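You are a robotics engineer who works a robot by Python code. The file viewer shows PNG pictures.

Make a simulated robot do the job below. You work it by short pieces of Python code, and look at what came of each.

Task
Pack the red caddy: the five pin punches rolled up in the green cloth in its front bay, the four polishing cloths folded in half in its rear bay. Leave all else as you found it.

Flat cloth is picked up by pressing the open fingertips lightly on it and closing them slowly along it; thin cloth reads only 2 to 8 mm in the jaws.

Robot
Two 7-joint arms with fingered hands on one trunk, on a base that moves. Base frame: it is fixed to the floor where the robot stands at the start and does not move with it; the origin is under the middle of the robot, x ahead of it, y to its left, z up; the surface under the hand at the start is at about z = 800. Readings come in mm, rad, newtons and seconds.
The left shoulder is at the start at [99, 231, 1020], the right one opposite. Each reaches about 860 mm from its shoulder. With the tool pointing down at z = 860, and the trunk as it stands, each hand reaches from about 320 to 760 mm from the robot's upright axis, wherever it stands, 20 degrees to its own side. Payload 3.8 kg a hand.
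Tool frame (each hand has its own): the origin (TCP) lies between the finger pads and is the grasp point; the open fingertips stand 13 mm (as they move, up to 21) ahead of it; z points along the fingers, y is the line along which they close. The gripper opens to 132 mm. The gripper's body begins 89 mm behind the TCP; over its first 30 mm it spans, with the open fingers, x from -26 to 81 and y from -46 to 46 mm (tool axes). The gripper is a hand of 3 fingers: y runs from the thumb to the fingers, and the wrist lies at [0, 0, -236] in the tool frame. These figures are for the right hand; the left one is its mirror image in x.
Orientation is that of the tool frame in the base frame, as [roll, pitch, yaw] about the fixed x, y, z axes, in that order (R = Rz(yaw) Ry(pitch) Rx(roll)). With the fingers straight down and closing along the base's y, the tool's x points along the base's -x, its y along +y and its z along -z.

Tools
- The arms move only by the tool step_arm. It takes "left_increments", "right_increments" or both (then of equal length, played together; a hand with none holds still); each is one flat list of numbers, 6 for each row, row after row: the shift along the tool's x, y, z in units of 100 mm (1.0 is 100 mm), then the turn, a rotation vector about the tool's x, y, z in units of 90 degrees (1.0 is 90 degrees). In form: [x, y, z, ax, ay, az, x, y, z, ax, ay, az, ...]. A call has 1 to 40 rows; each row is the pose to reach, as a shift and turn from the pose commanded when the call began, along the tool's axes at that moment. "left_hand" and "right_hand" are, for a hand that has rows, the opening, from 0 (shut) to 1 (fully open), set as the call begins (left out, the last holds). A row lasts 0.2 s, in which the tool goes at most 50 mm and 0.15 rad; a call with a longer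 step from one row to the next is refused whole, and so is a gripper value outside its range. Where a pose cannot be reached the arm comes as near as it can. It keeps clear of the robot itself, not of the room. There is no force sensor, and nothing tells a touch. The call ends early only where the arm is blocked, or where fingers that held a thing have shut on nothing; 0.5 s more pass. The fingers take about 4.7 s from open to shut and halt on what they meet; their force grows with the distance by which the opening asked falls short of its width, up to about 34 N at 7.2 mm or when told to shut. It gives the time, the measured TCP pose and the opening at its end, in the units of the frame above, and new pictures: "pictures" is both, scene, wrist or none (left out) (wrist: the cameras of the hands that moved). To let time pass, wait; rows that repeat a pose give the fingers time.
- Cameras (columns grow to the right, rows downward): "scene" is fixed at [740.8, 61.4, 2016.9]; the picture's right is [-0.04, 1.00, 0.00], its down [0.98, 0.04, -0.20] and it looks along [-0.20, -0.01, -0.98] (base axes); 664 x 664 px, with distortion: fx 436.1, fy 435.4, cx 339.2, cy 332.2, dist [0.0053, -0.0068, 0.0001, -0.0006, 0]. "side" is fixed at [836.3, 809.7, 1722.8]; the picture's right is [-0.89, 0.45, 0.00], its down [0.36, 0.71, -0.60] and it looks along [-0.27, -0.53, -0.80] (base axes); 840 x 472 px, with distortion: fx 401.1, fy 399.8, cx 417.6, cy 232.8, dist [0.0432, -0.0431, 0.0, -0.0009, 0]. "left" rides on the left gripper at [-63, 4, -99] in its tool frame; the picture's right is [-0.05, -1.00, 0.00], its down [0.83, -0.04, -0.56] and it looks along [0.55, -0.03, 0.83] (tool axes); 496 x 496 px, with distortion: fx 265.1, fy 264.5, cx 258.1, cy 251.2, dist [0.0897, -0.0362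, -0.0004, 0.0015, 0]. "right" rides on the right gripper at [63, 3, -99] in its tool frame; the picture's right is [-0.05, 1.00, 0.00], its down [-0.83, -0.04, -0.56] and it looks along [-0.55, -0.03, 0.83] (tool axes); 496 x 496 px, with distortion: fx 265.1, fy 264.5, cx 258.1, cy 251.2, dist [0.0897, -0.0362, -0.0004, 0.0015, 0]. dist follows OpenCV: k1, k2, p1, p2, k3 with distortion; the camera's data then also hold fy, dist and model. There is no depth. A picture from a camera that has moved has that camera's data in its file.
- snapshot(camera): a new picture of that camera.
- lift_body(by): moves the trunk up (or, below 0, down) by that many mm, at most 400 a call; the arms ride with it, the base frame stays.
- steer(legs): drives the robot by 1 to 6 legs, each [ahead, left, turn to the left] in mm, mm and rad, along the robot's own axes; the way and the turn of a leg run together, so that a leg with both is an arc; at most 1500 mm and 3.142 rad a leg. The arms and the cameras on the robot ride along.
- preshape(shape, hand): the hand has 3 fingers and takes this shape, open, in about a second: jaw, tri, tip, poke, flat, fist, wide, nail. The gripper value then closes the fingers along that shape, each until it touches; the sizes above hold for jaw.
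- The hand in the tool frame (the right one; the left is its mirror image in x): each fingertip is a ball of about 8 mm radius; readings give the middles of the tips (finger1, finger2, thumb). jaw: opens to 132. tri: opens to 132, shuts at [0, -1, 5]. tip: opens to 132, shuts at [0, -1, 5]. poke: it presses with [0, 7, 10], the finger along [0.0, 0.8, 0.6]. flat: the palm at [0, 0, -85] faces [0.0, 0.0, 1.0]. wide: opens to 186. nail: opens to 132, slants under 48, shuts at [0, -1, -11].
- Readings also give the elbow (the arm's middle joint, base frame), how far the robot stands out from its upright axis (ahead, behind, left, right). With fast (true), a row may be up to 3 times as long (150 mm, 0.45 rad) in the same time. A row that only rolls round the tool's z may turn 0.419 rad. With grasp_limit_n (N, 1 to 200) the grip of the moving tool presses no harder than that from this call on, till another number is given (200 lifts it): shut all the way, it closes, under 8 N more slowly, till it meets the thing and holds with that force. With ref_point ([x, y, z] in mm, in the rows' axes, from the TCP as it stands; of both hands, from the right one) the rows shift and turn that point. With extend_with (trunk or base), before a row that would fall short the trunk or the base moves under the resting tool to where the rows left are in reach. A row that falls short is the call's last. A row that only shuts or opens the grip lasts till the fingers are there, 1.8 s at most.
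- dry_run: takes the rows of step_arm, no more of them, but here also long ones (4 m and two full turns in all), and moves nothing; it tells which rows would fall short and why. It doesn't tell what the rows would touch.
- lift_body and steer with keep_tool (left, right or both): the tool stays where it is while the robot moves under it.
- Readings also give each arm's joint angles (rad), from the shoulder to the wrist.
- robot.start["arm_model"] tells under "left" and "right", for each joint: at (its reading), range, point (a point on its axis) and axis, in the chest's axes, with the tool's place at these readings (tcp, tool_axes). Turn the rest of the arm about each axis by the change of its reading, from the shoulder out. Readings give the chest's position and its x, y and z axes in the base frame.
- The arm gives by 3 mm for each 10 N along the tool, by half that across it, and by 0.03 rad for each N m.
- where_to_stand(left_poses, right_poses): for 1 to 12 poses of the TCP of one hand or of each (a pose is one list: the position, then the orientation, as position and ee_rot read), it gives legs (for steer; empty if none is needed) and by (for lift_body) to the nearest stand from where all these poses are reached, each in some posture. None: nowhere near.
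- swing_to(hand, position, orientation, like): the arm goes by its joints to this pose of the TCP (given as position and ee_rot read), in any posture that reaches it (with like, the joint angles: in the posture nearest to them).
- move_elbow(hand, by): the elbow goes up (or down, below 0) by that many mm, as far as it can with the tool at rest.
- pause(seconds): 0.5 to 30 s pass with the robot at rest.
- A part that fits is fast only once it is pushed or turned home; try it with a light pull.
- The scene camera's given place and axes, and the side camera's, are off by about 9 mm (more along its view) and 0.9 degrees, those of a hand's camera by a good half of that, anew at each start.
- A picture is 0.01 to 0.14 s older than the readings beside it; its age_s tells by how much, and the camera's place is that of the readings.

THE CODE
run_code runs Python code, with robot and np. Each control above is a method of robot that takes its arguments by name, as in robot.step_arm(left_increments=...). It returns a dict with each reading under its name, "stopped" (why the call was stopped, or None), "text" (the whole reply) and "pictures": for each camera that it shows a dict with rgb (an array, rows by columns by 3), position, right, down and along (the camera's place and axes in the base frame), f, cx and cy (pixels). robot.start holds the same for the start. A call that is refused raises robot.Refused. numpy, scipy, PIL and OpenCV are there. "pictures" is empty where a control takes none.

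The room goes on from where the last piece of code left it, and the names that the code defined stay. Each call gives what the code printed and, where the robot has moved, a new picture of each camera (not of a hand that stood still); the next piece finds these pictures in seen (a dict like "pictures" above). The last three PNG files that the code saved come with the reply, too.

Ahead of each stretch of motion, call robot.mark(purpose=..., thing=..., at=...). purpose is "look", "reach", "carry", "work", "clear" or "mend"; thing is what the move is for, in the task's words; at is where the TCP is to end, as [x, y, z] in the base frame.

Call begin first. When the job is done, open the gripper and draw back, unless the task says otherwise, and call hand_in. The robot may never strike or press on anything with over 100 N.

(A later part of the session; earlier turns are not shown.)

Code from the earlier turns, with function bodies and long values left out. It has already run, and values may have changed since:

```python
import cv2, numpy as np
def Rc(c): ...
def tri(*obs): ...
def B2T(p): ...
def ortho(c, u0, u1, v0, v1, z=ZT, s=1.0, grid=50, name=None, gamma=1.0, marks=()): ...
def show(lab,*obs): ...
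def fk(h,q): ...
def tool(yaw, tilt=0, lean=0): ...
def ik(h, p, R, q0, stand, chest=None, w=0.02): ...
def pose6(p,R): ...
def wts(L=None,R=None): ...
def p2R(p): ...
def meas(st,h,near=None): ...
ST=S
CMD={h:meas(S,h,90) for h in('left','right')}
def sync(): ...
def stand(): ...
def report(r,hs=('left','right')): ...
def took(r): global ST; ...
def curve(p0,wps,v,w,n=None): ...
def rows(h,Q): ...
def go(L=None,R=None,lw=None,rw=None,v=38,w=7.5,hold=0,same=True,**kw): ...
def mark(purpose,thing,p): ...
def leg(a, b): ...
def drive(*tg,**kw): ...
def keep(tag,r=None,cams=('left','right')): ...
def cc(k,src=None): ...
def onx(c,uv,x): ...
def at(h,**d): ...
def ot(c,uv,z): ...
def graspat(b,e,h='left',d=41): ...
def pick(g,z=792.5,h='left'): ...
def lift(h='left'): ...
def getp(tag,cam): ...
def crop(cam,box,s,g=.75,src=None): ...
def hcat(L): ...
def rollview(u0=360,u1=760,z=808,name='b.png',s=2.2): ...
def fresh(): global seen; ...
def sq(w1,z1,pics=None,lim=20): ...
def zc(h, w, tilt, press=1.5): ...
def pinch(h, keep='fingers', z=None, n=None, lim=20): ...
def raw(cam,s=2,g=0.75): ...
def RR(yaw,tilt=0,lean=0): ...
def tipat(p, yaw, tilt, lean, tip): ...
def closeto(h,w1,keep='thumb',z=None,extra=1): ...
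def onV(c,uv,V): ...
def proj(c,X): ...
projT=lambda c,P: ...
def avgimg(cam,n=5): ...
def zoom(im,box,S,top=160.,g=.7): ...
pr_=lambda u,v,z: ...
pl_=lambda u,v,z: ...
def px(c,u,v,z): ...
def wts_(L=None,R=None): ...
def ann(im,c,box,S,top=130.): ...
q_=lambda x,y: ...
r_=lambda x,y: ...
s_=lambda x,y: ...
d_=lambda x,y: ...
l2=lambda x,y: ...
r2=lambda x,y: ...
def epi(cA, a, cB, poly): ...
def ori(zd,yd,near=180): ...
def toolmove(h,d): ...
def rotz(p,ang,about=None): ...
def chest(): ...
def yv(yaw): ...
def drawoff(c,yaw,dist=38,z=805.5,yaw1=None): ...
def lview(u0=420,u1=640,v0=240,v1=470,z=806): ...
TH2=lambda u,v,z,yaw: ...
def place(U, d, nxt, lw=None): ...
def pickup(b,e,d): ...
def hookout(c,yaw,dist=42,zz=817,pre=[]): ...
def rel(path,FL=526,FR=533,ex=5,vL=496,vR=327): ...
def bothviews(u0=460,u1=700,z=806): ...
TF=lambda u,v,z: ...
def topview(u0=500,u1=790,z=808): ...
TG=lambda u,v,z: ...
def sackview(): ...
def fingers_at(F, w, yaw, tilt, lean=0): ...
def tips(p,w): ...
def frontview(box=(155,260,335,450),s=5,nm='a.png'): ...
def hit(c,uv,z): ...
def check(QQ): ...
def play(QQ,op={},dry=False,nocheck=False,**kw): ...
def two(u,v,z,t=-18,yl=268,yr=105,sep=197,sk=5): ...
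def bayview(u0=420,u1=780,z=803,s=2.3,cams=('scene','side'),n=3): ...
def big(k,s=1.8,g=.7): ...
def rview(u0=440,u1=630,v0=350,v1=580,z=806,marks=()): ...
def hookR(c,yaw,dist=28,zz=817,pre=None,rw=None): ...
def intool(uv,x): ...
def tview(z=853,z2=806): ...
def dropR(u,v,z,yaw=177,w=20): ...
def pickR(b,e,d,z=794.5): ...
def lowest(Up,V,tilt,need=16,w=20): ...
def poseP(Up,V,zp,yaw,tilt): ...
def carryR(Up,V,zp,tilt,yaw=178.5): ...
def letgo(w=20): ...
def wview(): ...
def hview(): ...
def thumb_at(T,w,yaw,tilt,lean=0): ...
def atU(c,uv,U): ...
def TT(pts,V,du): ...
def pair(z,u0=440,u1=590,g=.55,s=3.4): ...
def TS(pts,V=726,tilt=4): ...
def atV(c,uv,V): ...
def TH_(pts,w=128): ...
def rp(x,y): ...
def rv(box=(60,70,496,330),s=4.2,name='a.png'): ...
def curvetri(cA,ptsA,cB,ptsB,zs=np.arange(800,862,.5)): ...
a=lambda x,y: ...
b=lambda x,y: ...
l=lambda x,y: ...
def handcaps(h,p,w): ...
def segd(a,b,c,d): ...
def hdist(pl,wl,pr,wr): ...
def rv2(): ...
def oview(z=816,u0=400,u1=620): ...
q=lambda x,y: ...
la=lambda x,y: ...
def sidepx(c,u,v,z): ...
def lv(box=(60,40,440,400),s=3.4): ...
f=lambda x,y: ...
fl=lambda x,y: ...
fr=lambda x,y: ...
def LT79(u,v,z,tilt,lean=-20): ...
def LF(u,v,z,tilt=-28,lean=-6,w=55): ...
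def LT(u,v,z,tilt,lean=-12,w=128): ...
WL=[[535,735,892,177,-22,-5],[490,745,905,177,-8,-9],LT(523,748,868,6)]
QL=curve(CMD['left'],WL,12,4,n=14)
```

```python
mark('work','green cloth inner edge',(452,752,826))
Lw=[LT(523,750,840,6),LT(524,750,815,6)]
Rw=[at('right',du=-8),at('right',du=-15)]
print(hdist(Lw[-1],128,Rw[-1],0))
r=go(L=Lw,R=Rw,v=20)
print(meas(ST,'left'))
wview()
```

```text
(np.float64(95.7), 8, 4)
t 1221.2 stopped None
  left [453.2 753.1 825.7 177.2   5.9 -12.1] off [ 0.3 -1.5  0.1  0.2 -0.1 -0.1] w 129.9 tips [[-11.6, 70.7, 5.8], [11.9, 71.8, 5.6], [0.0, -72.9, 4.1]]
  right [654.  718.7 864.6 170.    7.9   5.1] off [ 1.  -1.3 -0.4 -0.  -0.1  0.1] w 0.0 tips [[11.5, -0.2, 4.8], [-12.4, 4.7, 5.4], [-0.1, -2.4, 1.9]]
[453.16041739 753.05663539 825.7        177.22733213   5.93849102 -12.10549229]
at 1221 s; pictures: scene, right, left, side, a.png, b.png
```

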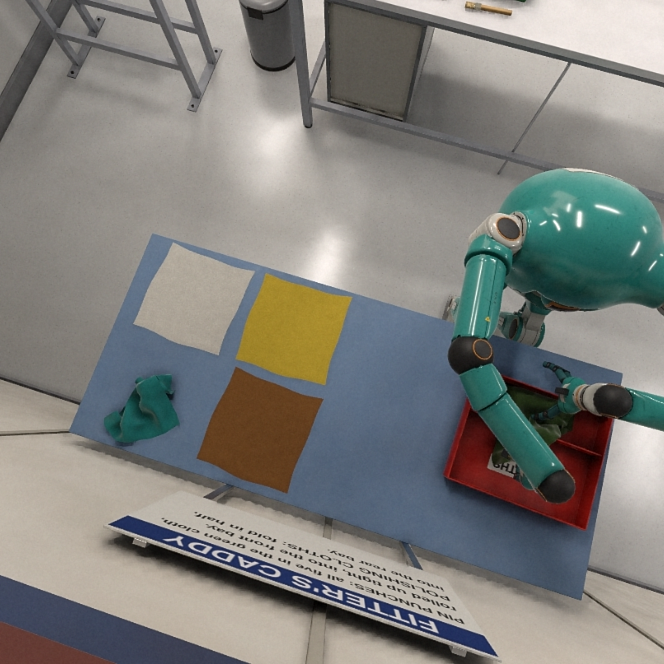

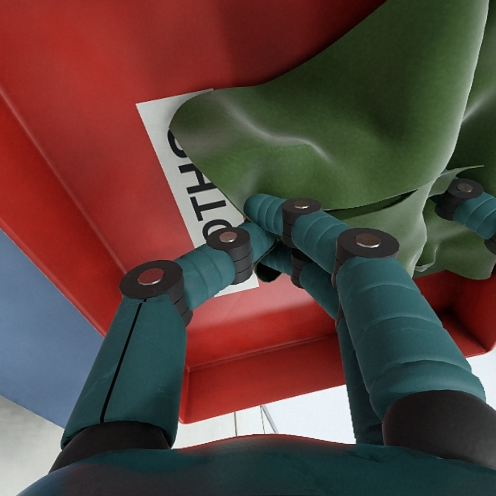

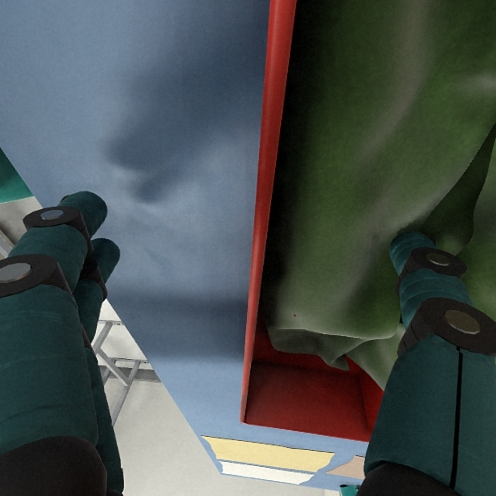

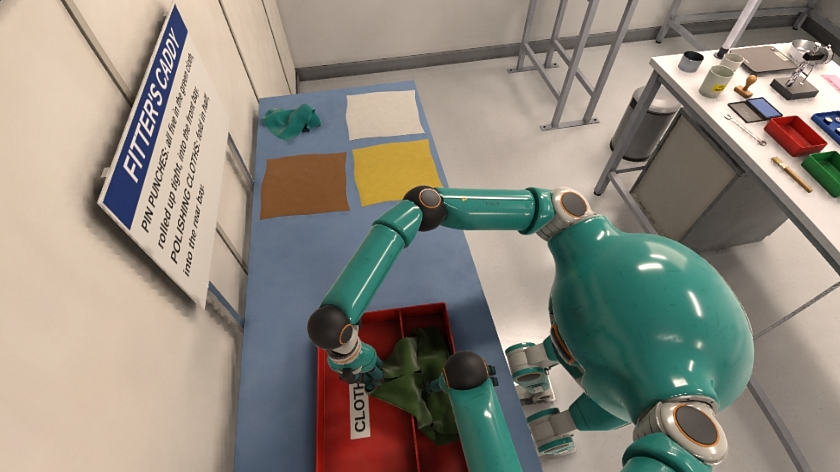

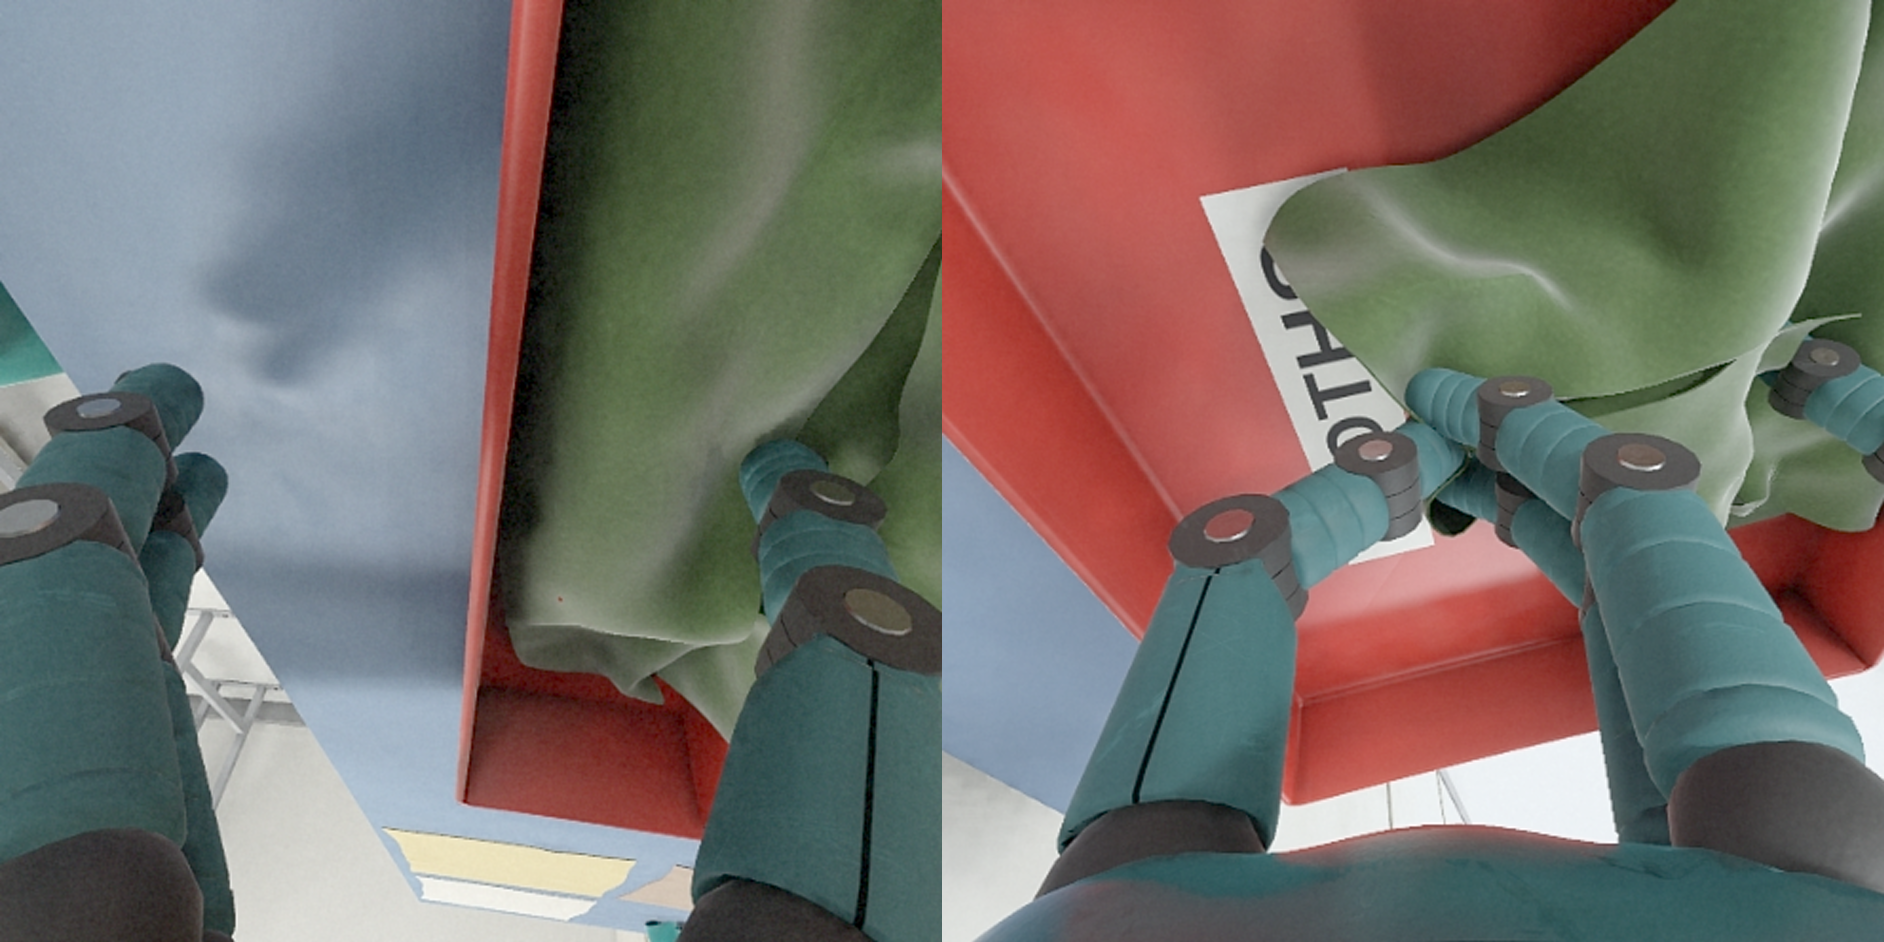

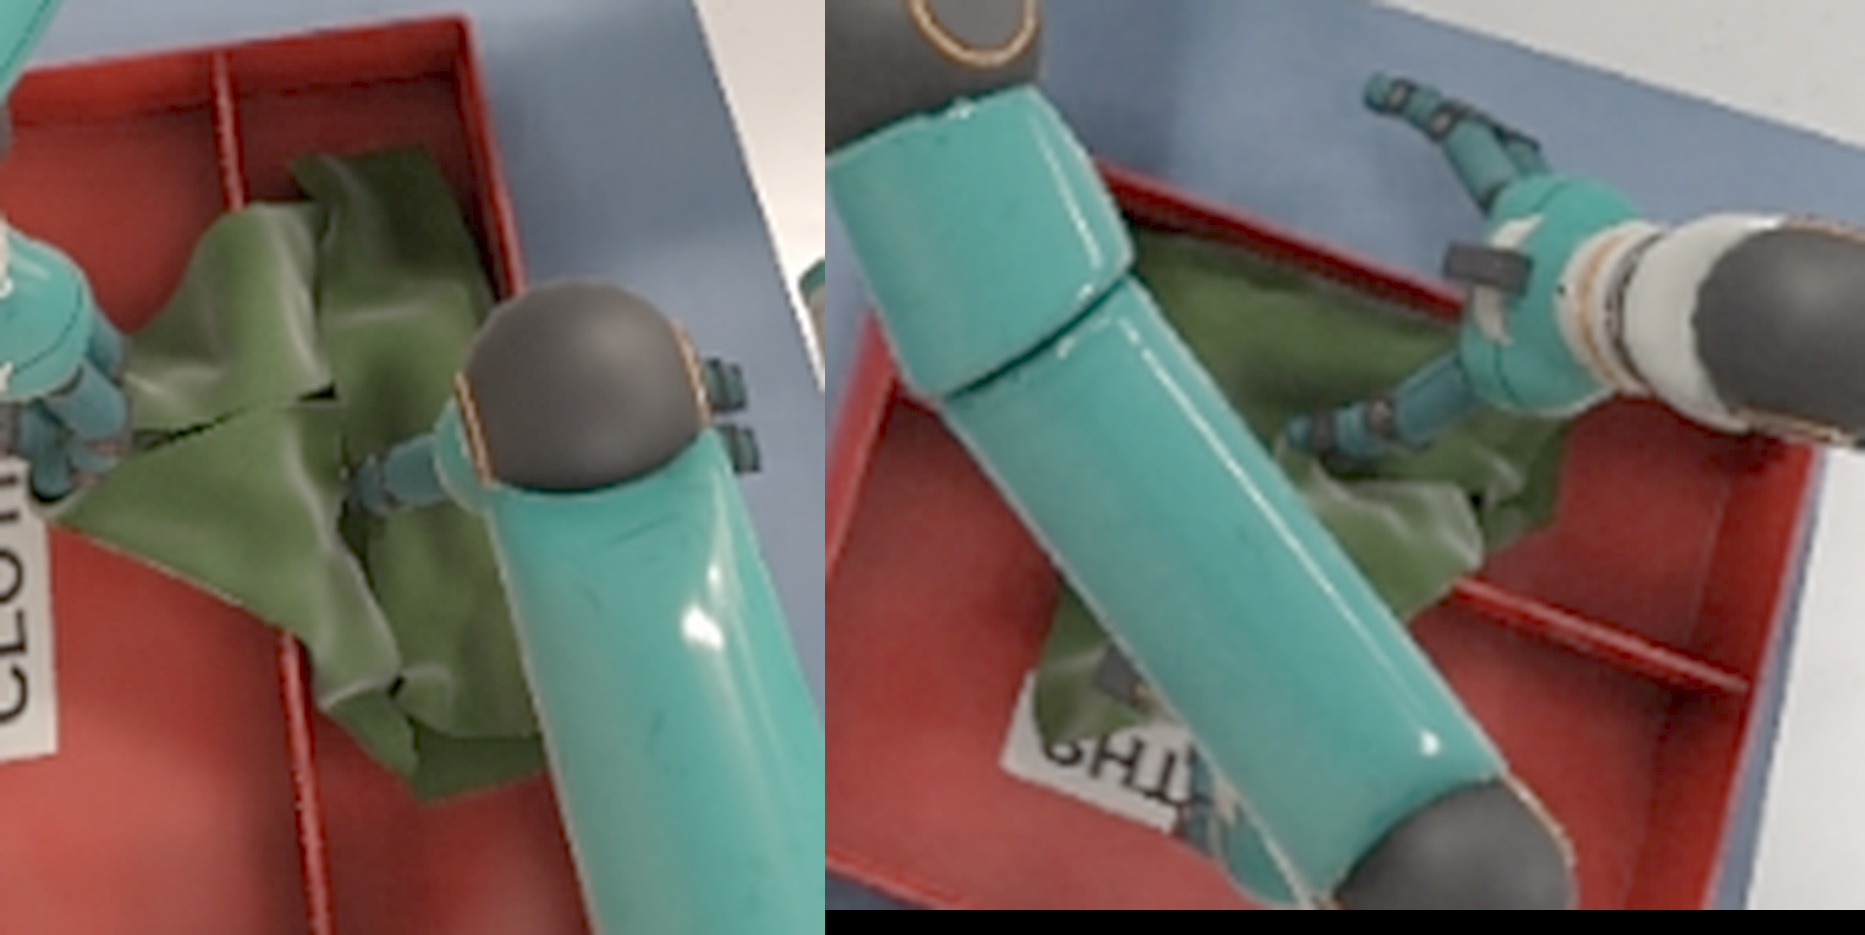

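```python
print(tri((cc('right'),(483,166)),(cc('side'),(420.5,372.4))))
X,res=tri((cc('right'),(483,166)),(cc('side'),(420.5,372.4))); print(B2T(X))
mark('work','green cloth inner edge',(452,802,826))
Lw=[LT(522,753,836,6),LT(521,778,848,6),LT(524,803,836,6),LT(526,805,814,6)]
r=go(L=Lw,v=24)
wview()
```

```text
(array([716.5, 552.4, 850. ]), array([0.8, 0.8]))
[540.92848029 725.1995513  850.        ]
t 1223.2 stopped None
  left [455.2 808.6 824.6 176.9   6.  -11.7] off [ 0.3 -1.  -0.  -0.1  0.   0.3] w 130.2 tips [[-11.6, 70.7, 5.8], [11.9, 71.8, 5.6], [-0.1, -74.0, 3.7]]
at 1223 s; pictures: scene, left, side, a.png, b.png
```

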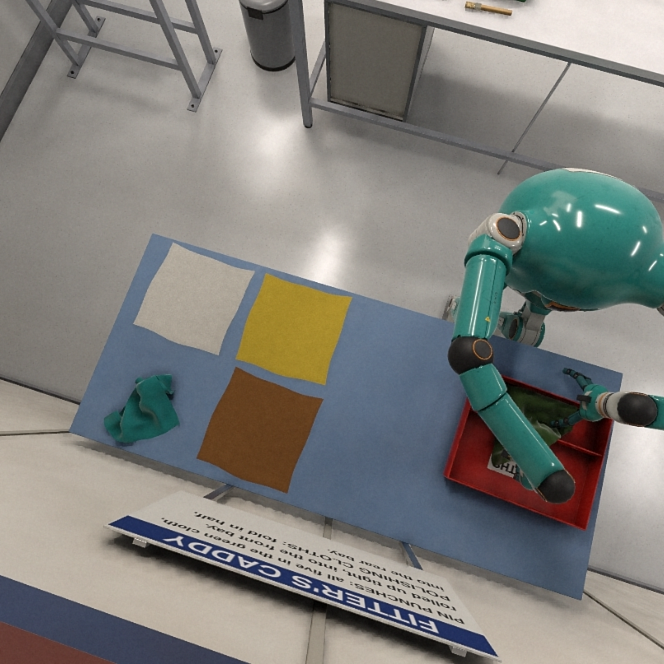

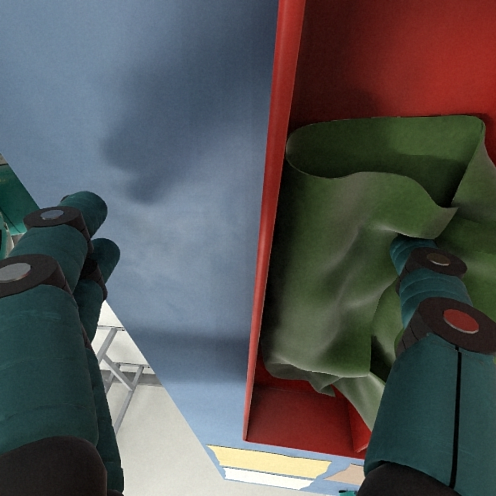

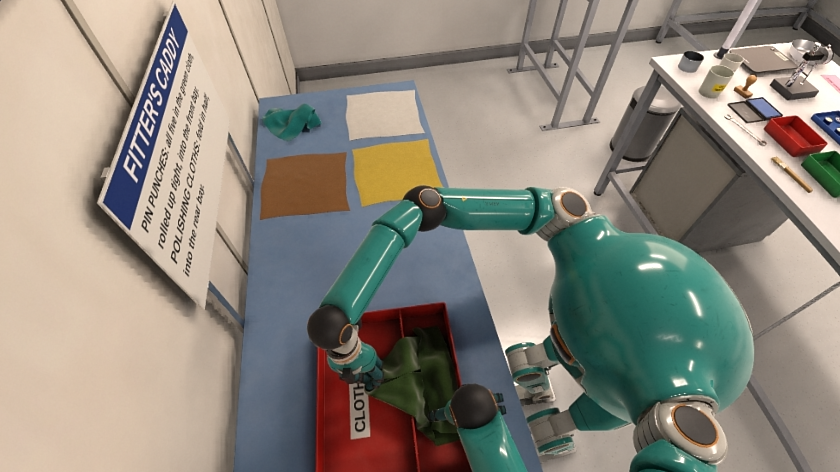

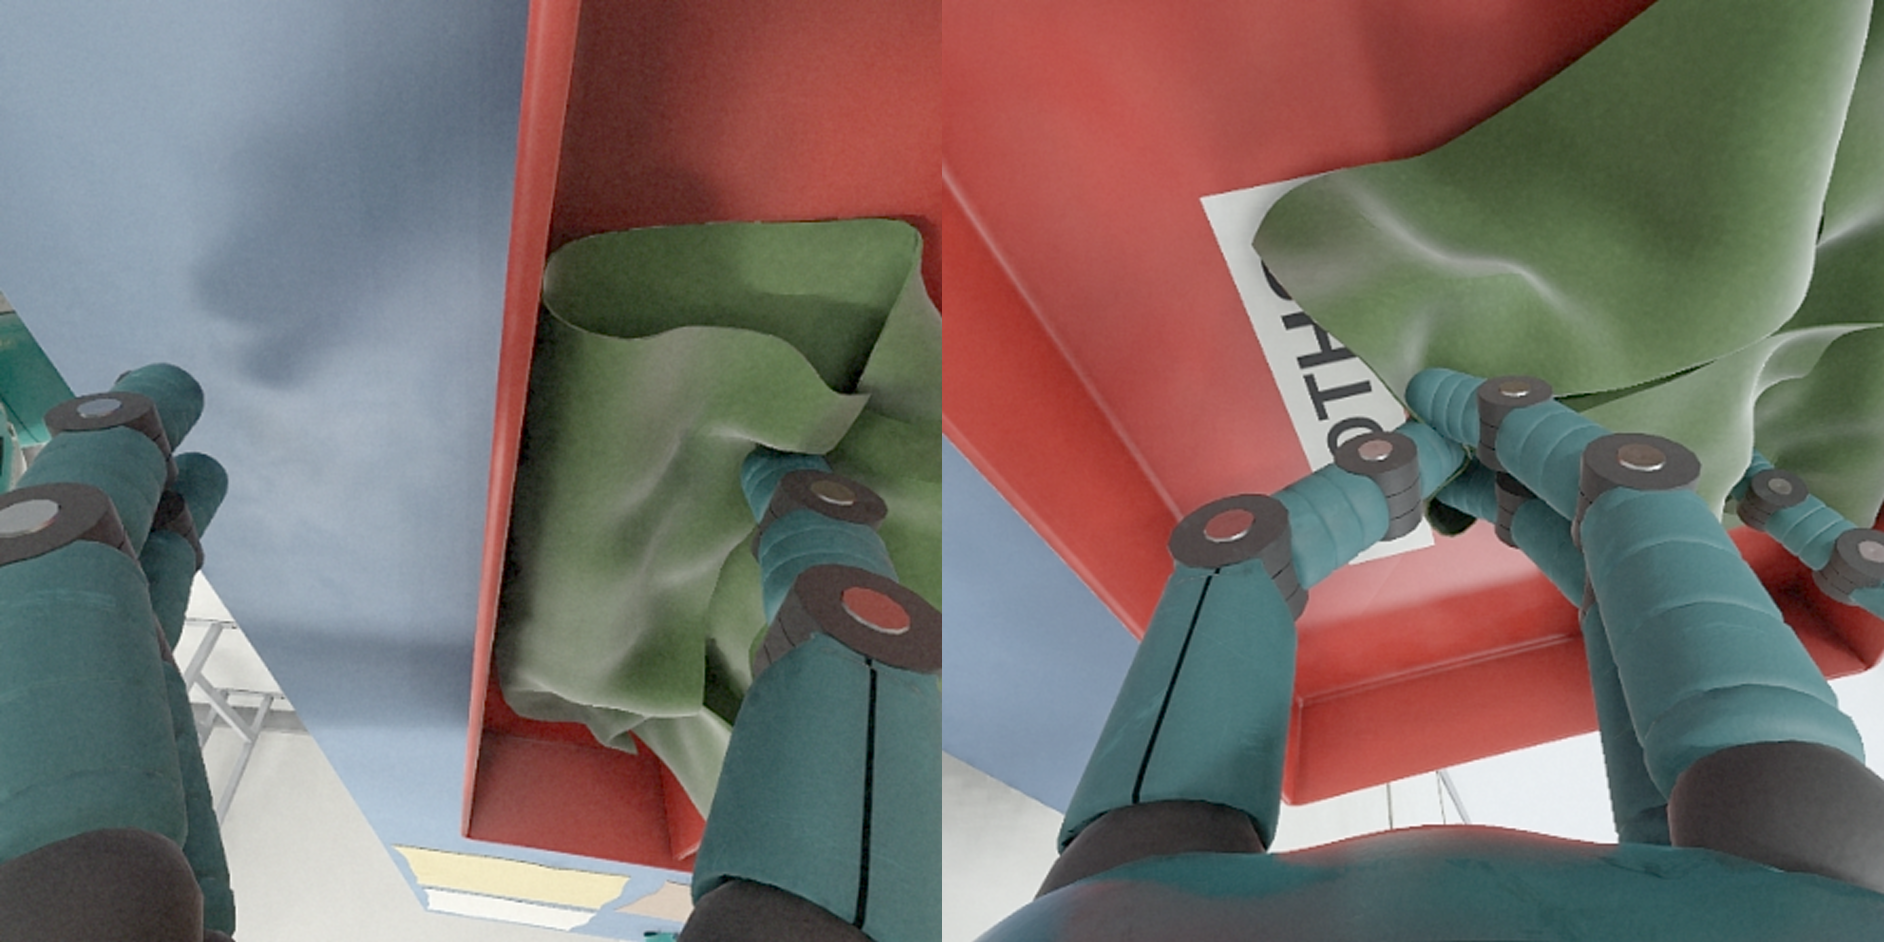

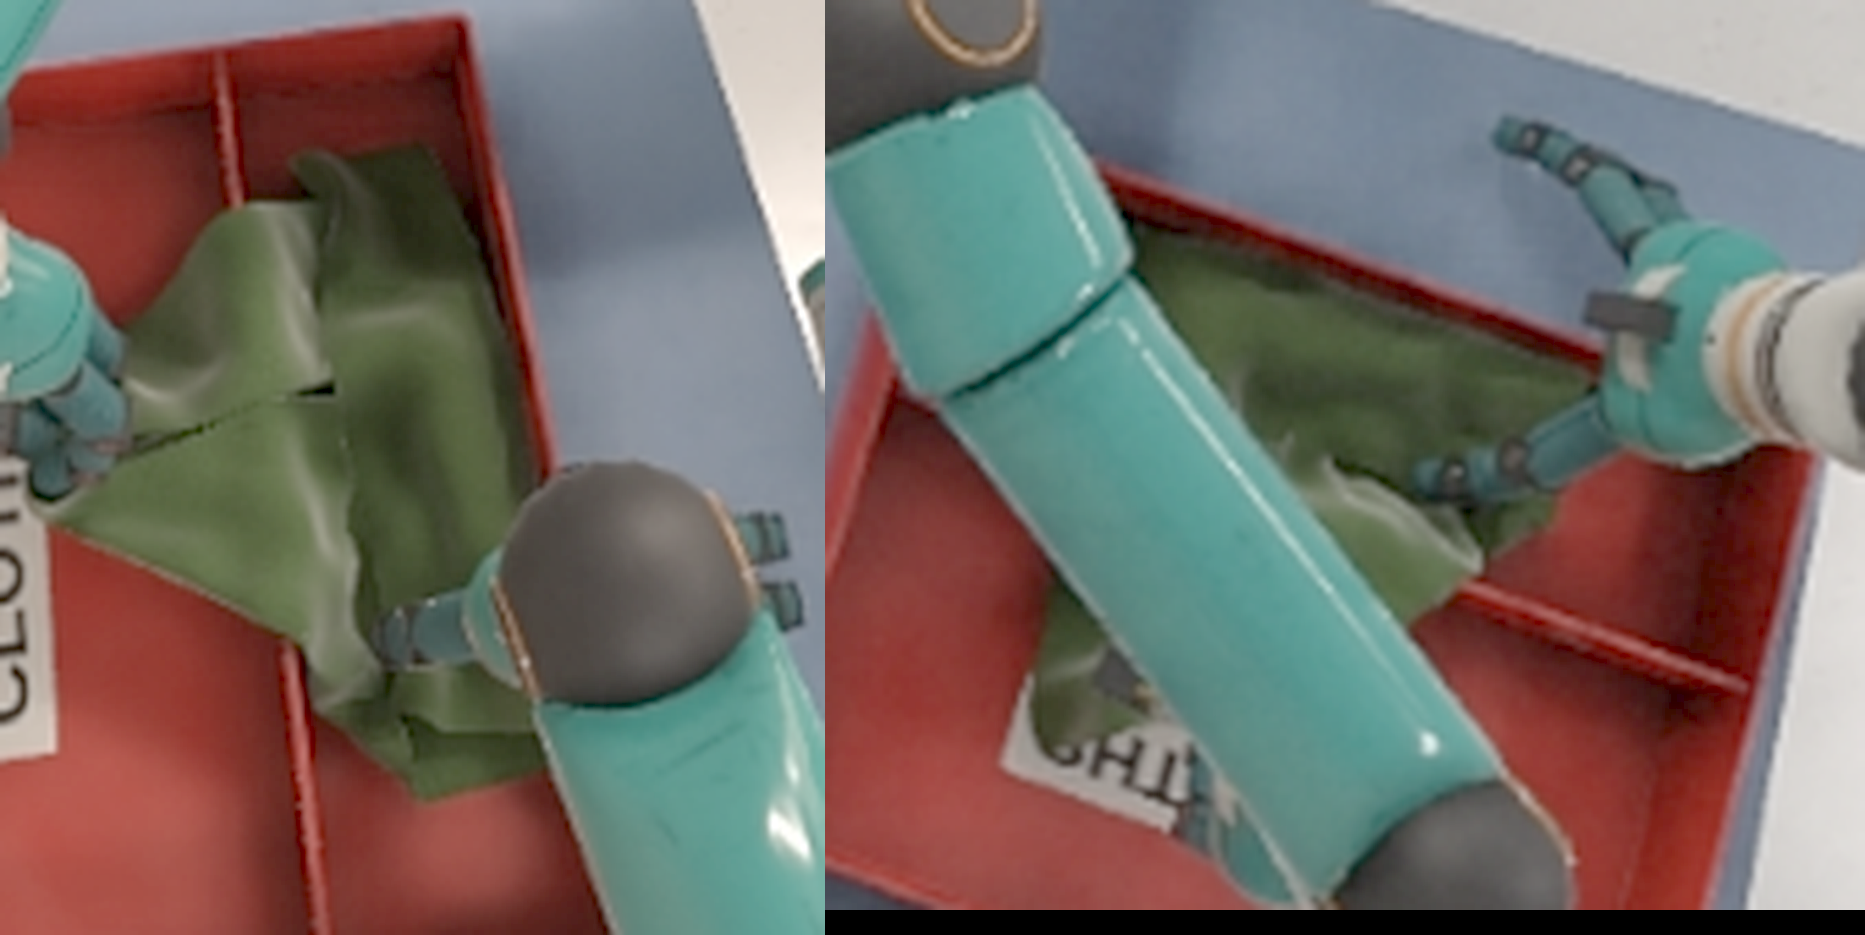

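```python
mark('work','green cloth inner edge',(450,695,826))
Lw=[LT(522,803,838,6),LT(514,770,862,6),LT(512,725,864,6),LT(519,697,850,6),LT(522,694,832,6),LT(522,694,815,6)]
print([hdist(p,128,CMD['right'],0) for p in Lw])
r=go(L=Lw,v=32)
wview()
```

```text
[(np.float64(112.1), 8, 5), (np.float64(99.6), 7, 5), (np.float64(90.7), 8, 2), (np.float64(82.1), 8, 2), (np.float64(83.5), 8, 2), (np.float64(90.0), 8, 1)]
t 1225.1 stopped None
  left [451.4 697.  825.1 176.9   6.1 -11.7] off [ 0.6 -1.5 -0.5 -0.1  0.1  0.3] w 130.2 tips [[-11.6, 70.7, 5.8], [11.9, 71.8, 5.6], [-0.1, -74.0, 3.7]]
at 1225 s; pictures: scene, left, side, a.png, b.png
```

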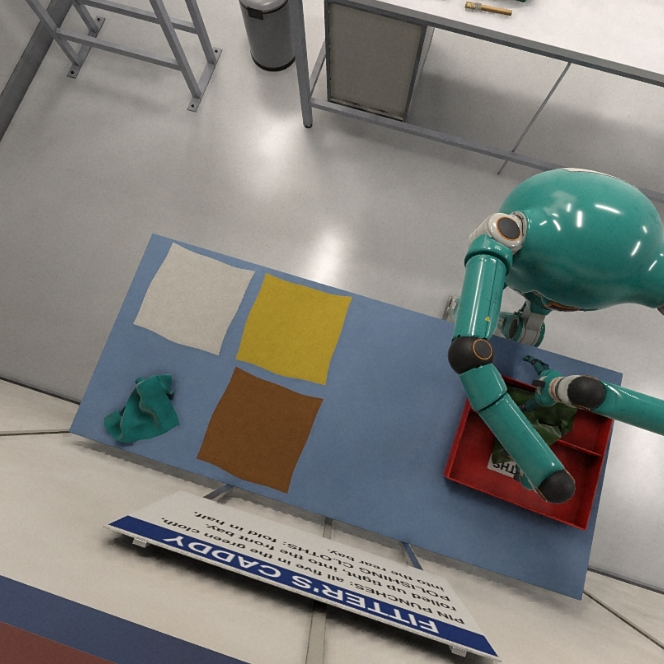

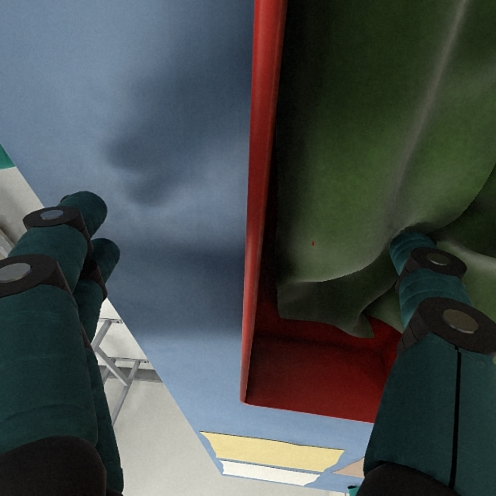

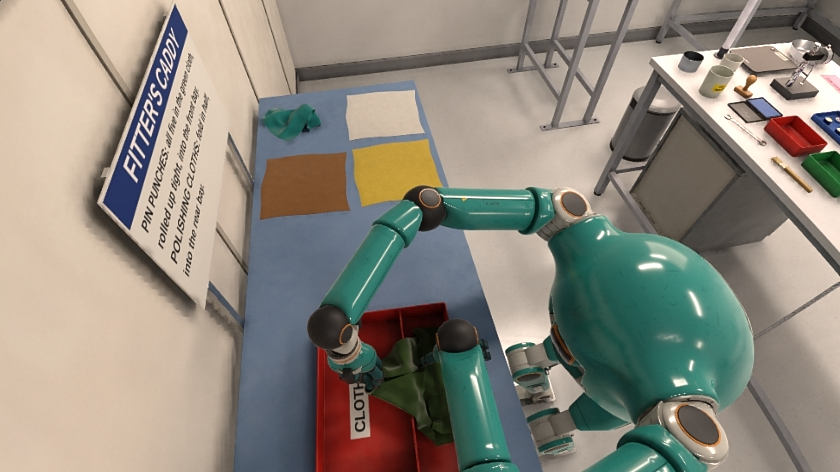

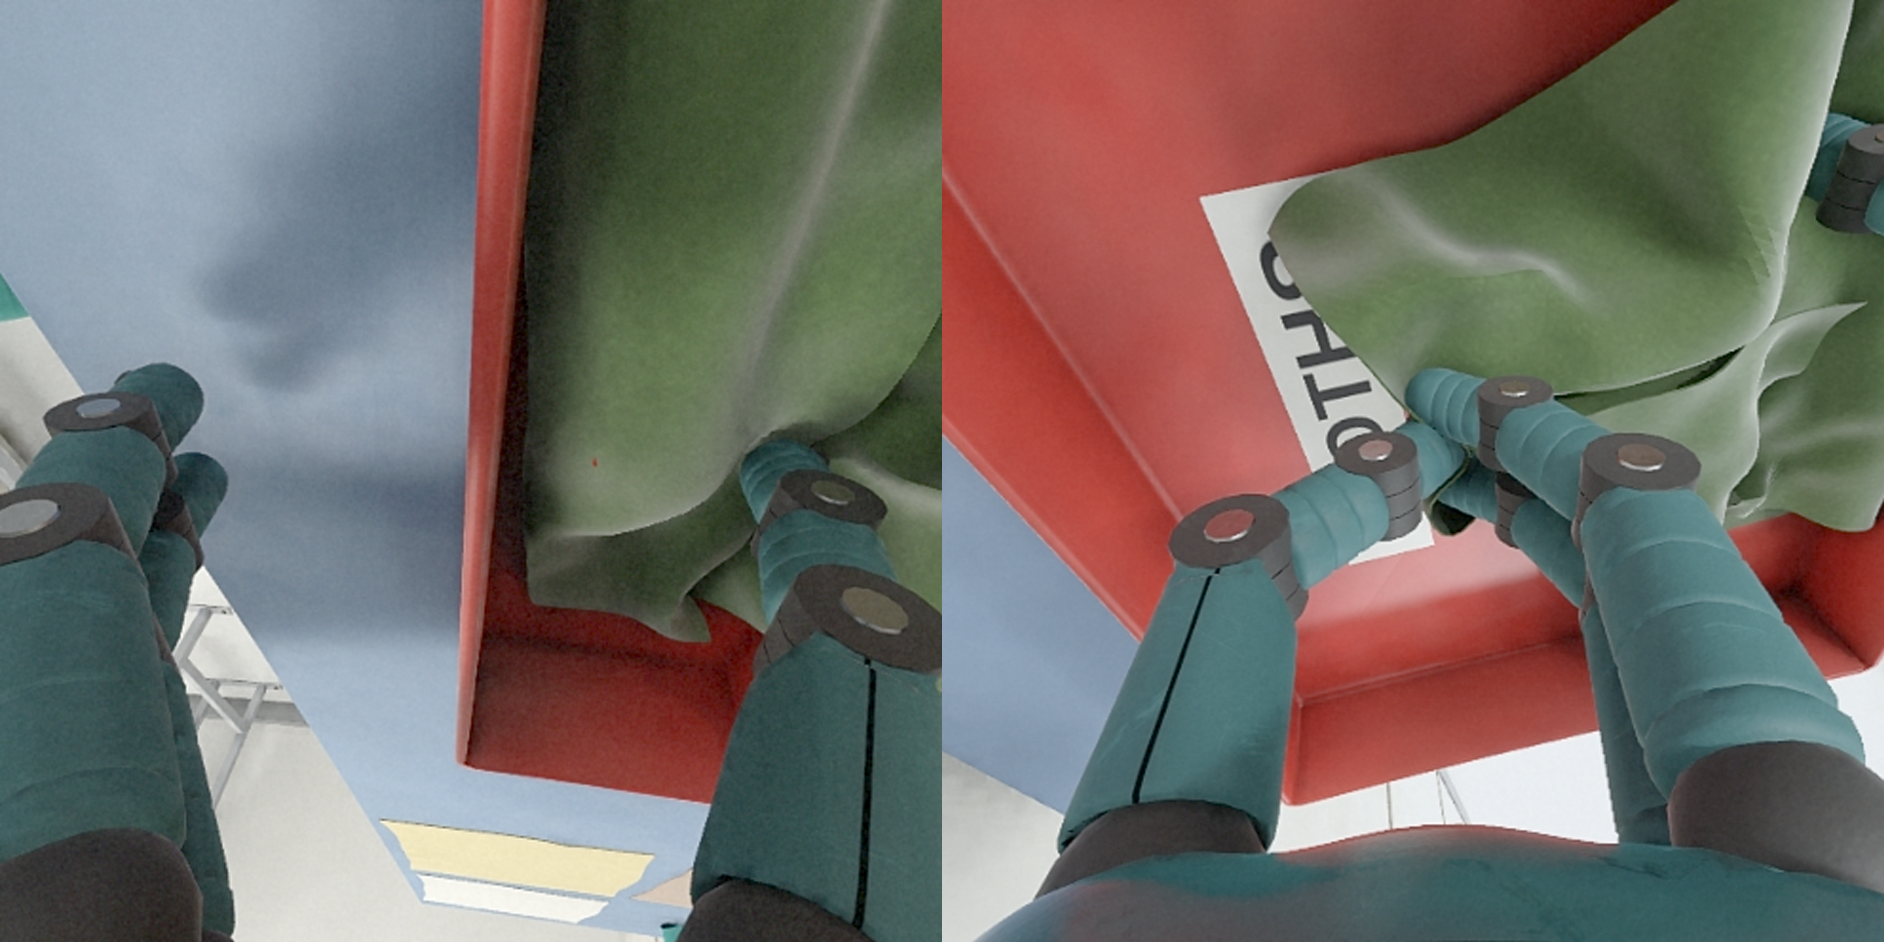

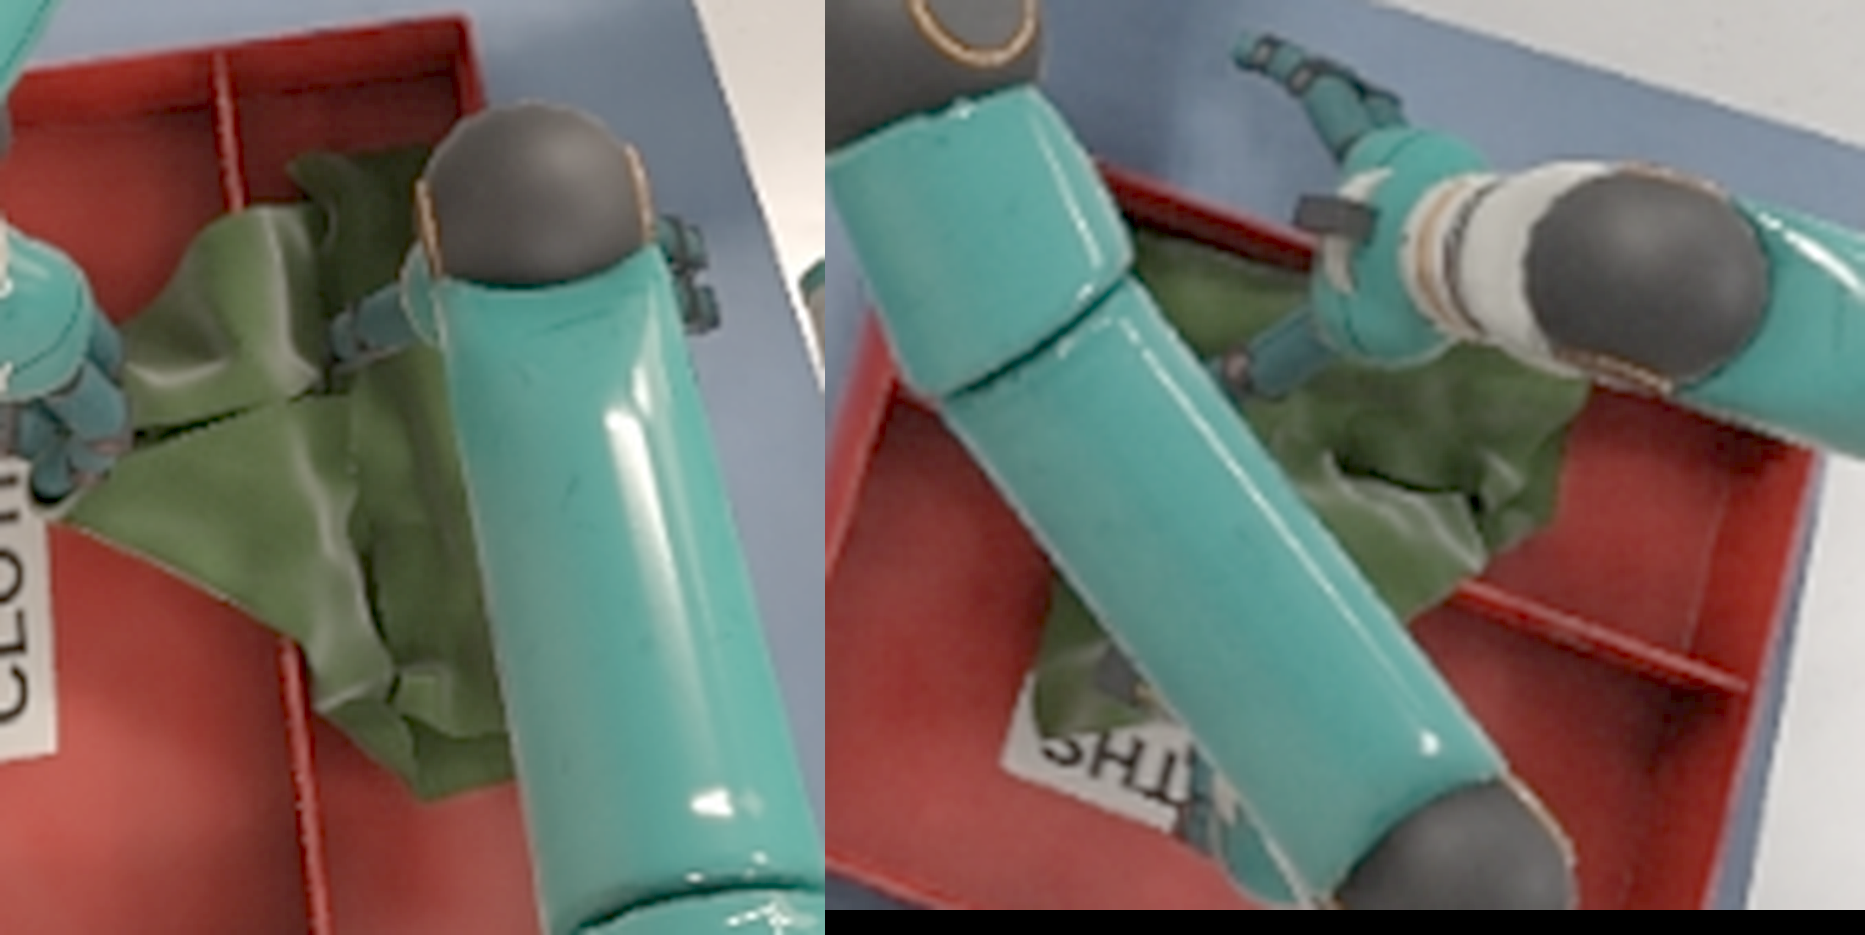

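```python
def LFw(u,v,z,tilt=-25,lean=-12,w=34): return fingers_at((u,v,z),w,177,tilt,lean)
P1=LFw(518,748,876)
for p in [P1,LFw(530,748,842),LFw(556,748,860),LFw(558,748,864,w=0)]:
    print(np.round(p,1),np.round(tips(p,34),1).tolist(),hdist(p,34,CMD['right'],0))
mark('reach','green cloth left corner',P1[:3])
Lw=[at('left',dz=35,du=-2),at('left',dz=68,du=8,dv=12,tilt=0),np.r_[500,740,900,177,-14,-12],P1]
r=go(L=Lw,lw=34,v=16,w=3,dry=True)
```

```text
[538.4 747.8 891.2 177.  -25.  -12. ] [[518.0, 748.0, 876.0], [562.6, 745.6, 898.5]] (np.float64(42.8), 7, 5)
[550.4 747.8 857.2 177.  -25.  -12. ] [[530.0, 748.0, 842.0], [574.6, 745.6, 864.5]] (np.float64(35.6), 8, 5)
[576.4 747.8 875.2 177.  -25.  -12. ] [[556.0, 748.0, 860.0], [600.6, 745.6, 882.5]] (np.float64(9.2), 7, 5)
[563.1 748.6 871.9 177.  -25.  -12. ] [[542.7, 748.9, 856.7], [587.3, 746.5, 879.1]] (np.float64(21.8), 7, 5)
15 rows: every row is in reach
left fingertips at the last pose, as now bent (base frame): [[666.0, 603.0, 853.0], [656.0, 582.0, 857.0], [785.0, 550.0, 920.0]]
at 1225 s; pictures: scene, side
```

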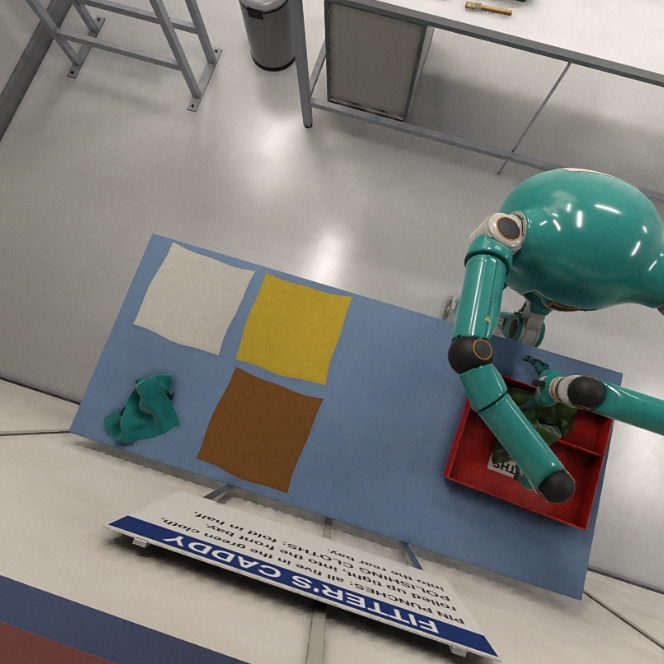

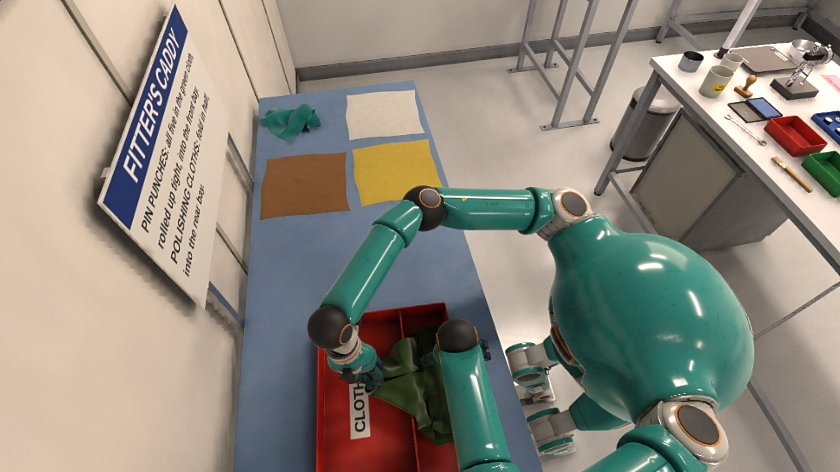

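```python
Lw=[at('left',dz=38,du=-2),at('left',dz=74,du=8,dv=12,tilt=0),np.r_[500,740,908,177,-13,-12],P1]
Q=curve(CMD['left'],Lw,14,3)
ok=True
for i,p in enumerate(Q):
    w=max(34,130-28*0.2*(i)); f,t=tips(p,w); print(i,np.round(f),np.round(t),round(w))
    if 445<f[0]<480 and f[2]<868: ok=False
if ok:
    r=play({'left':Q},{'left':34}); wview()
```

```text
0 [377. 701. 835.] [522. 694. 823.] 130
1 [379. 701. 846.] [519. 694. 834.] 124
2 [381. 701. 858.] [516. 694. 847.] 119
3 [384. 701. 870.] [513. 695. 860.] 113
4 [390. 705. 884.] [514. 699. 878.] 108
5 [398. 710. 893.] [516. 705. 893.] 102
6 [407. 716. 895.] [519. 711. 900.] 96
7 [419. 724. 895.] [525. 718. 905.] 91
8 [433. 732. 894.] [533. 727. 910.] 85
9 [447. 738. 893.] [541. 734. 913.] 80
10 [460. 742. 892.] [547. 737. 915.] 74
11 [473. 744. 888.] [553. 740. 914.] 68
12 [486. 746. 883.] [559. 742. 911.] 63
13 [498. 747. 878.] [565. 744. 907.] 57
14 [507. 748. 874.] [568. 745. 903.] 52
15 [513. 748. 873.] [568. 745. 901.] 46
t 1228.8 stopped None
  left [539.4 745.9 891.1 176.9 -24.6 -11.8] off [ 0.9 -1.8 -0.1 -0.1  0.4  0.2] w 34.1 tips [[-12.9, 24.6, 4.3], [11.9, 24.9, 4.6], [0.2, -26.2, 3.8]]
at 1229 s; pictures: scene, left, side, a.png, b.png
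```

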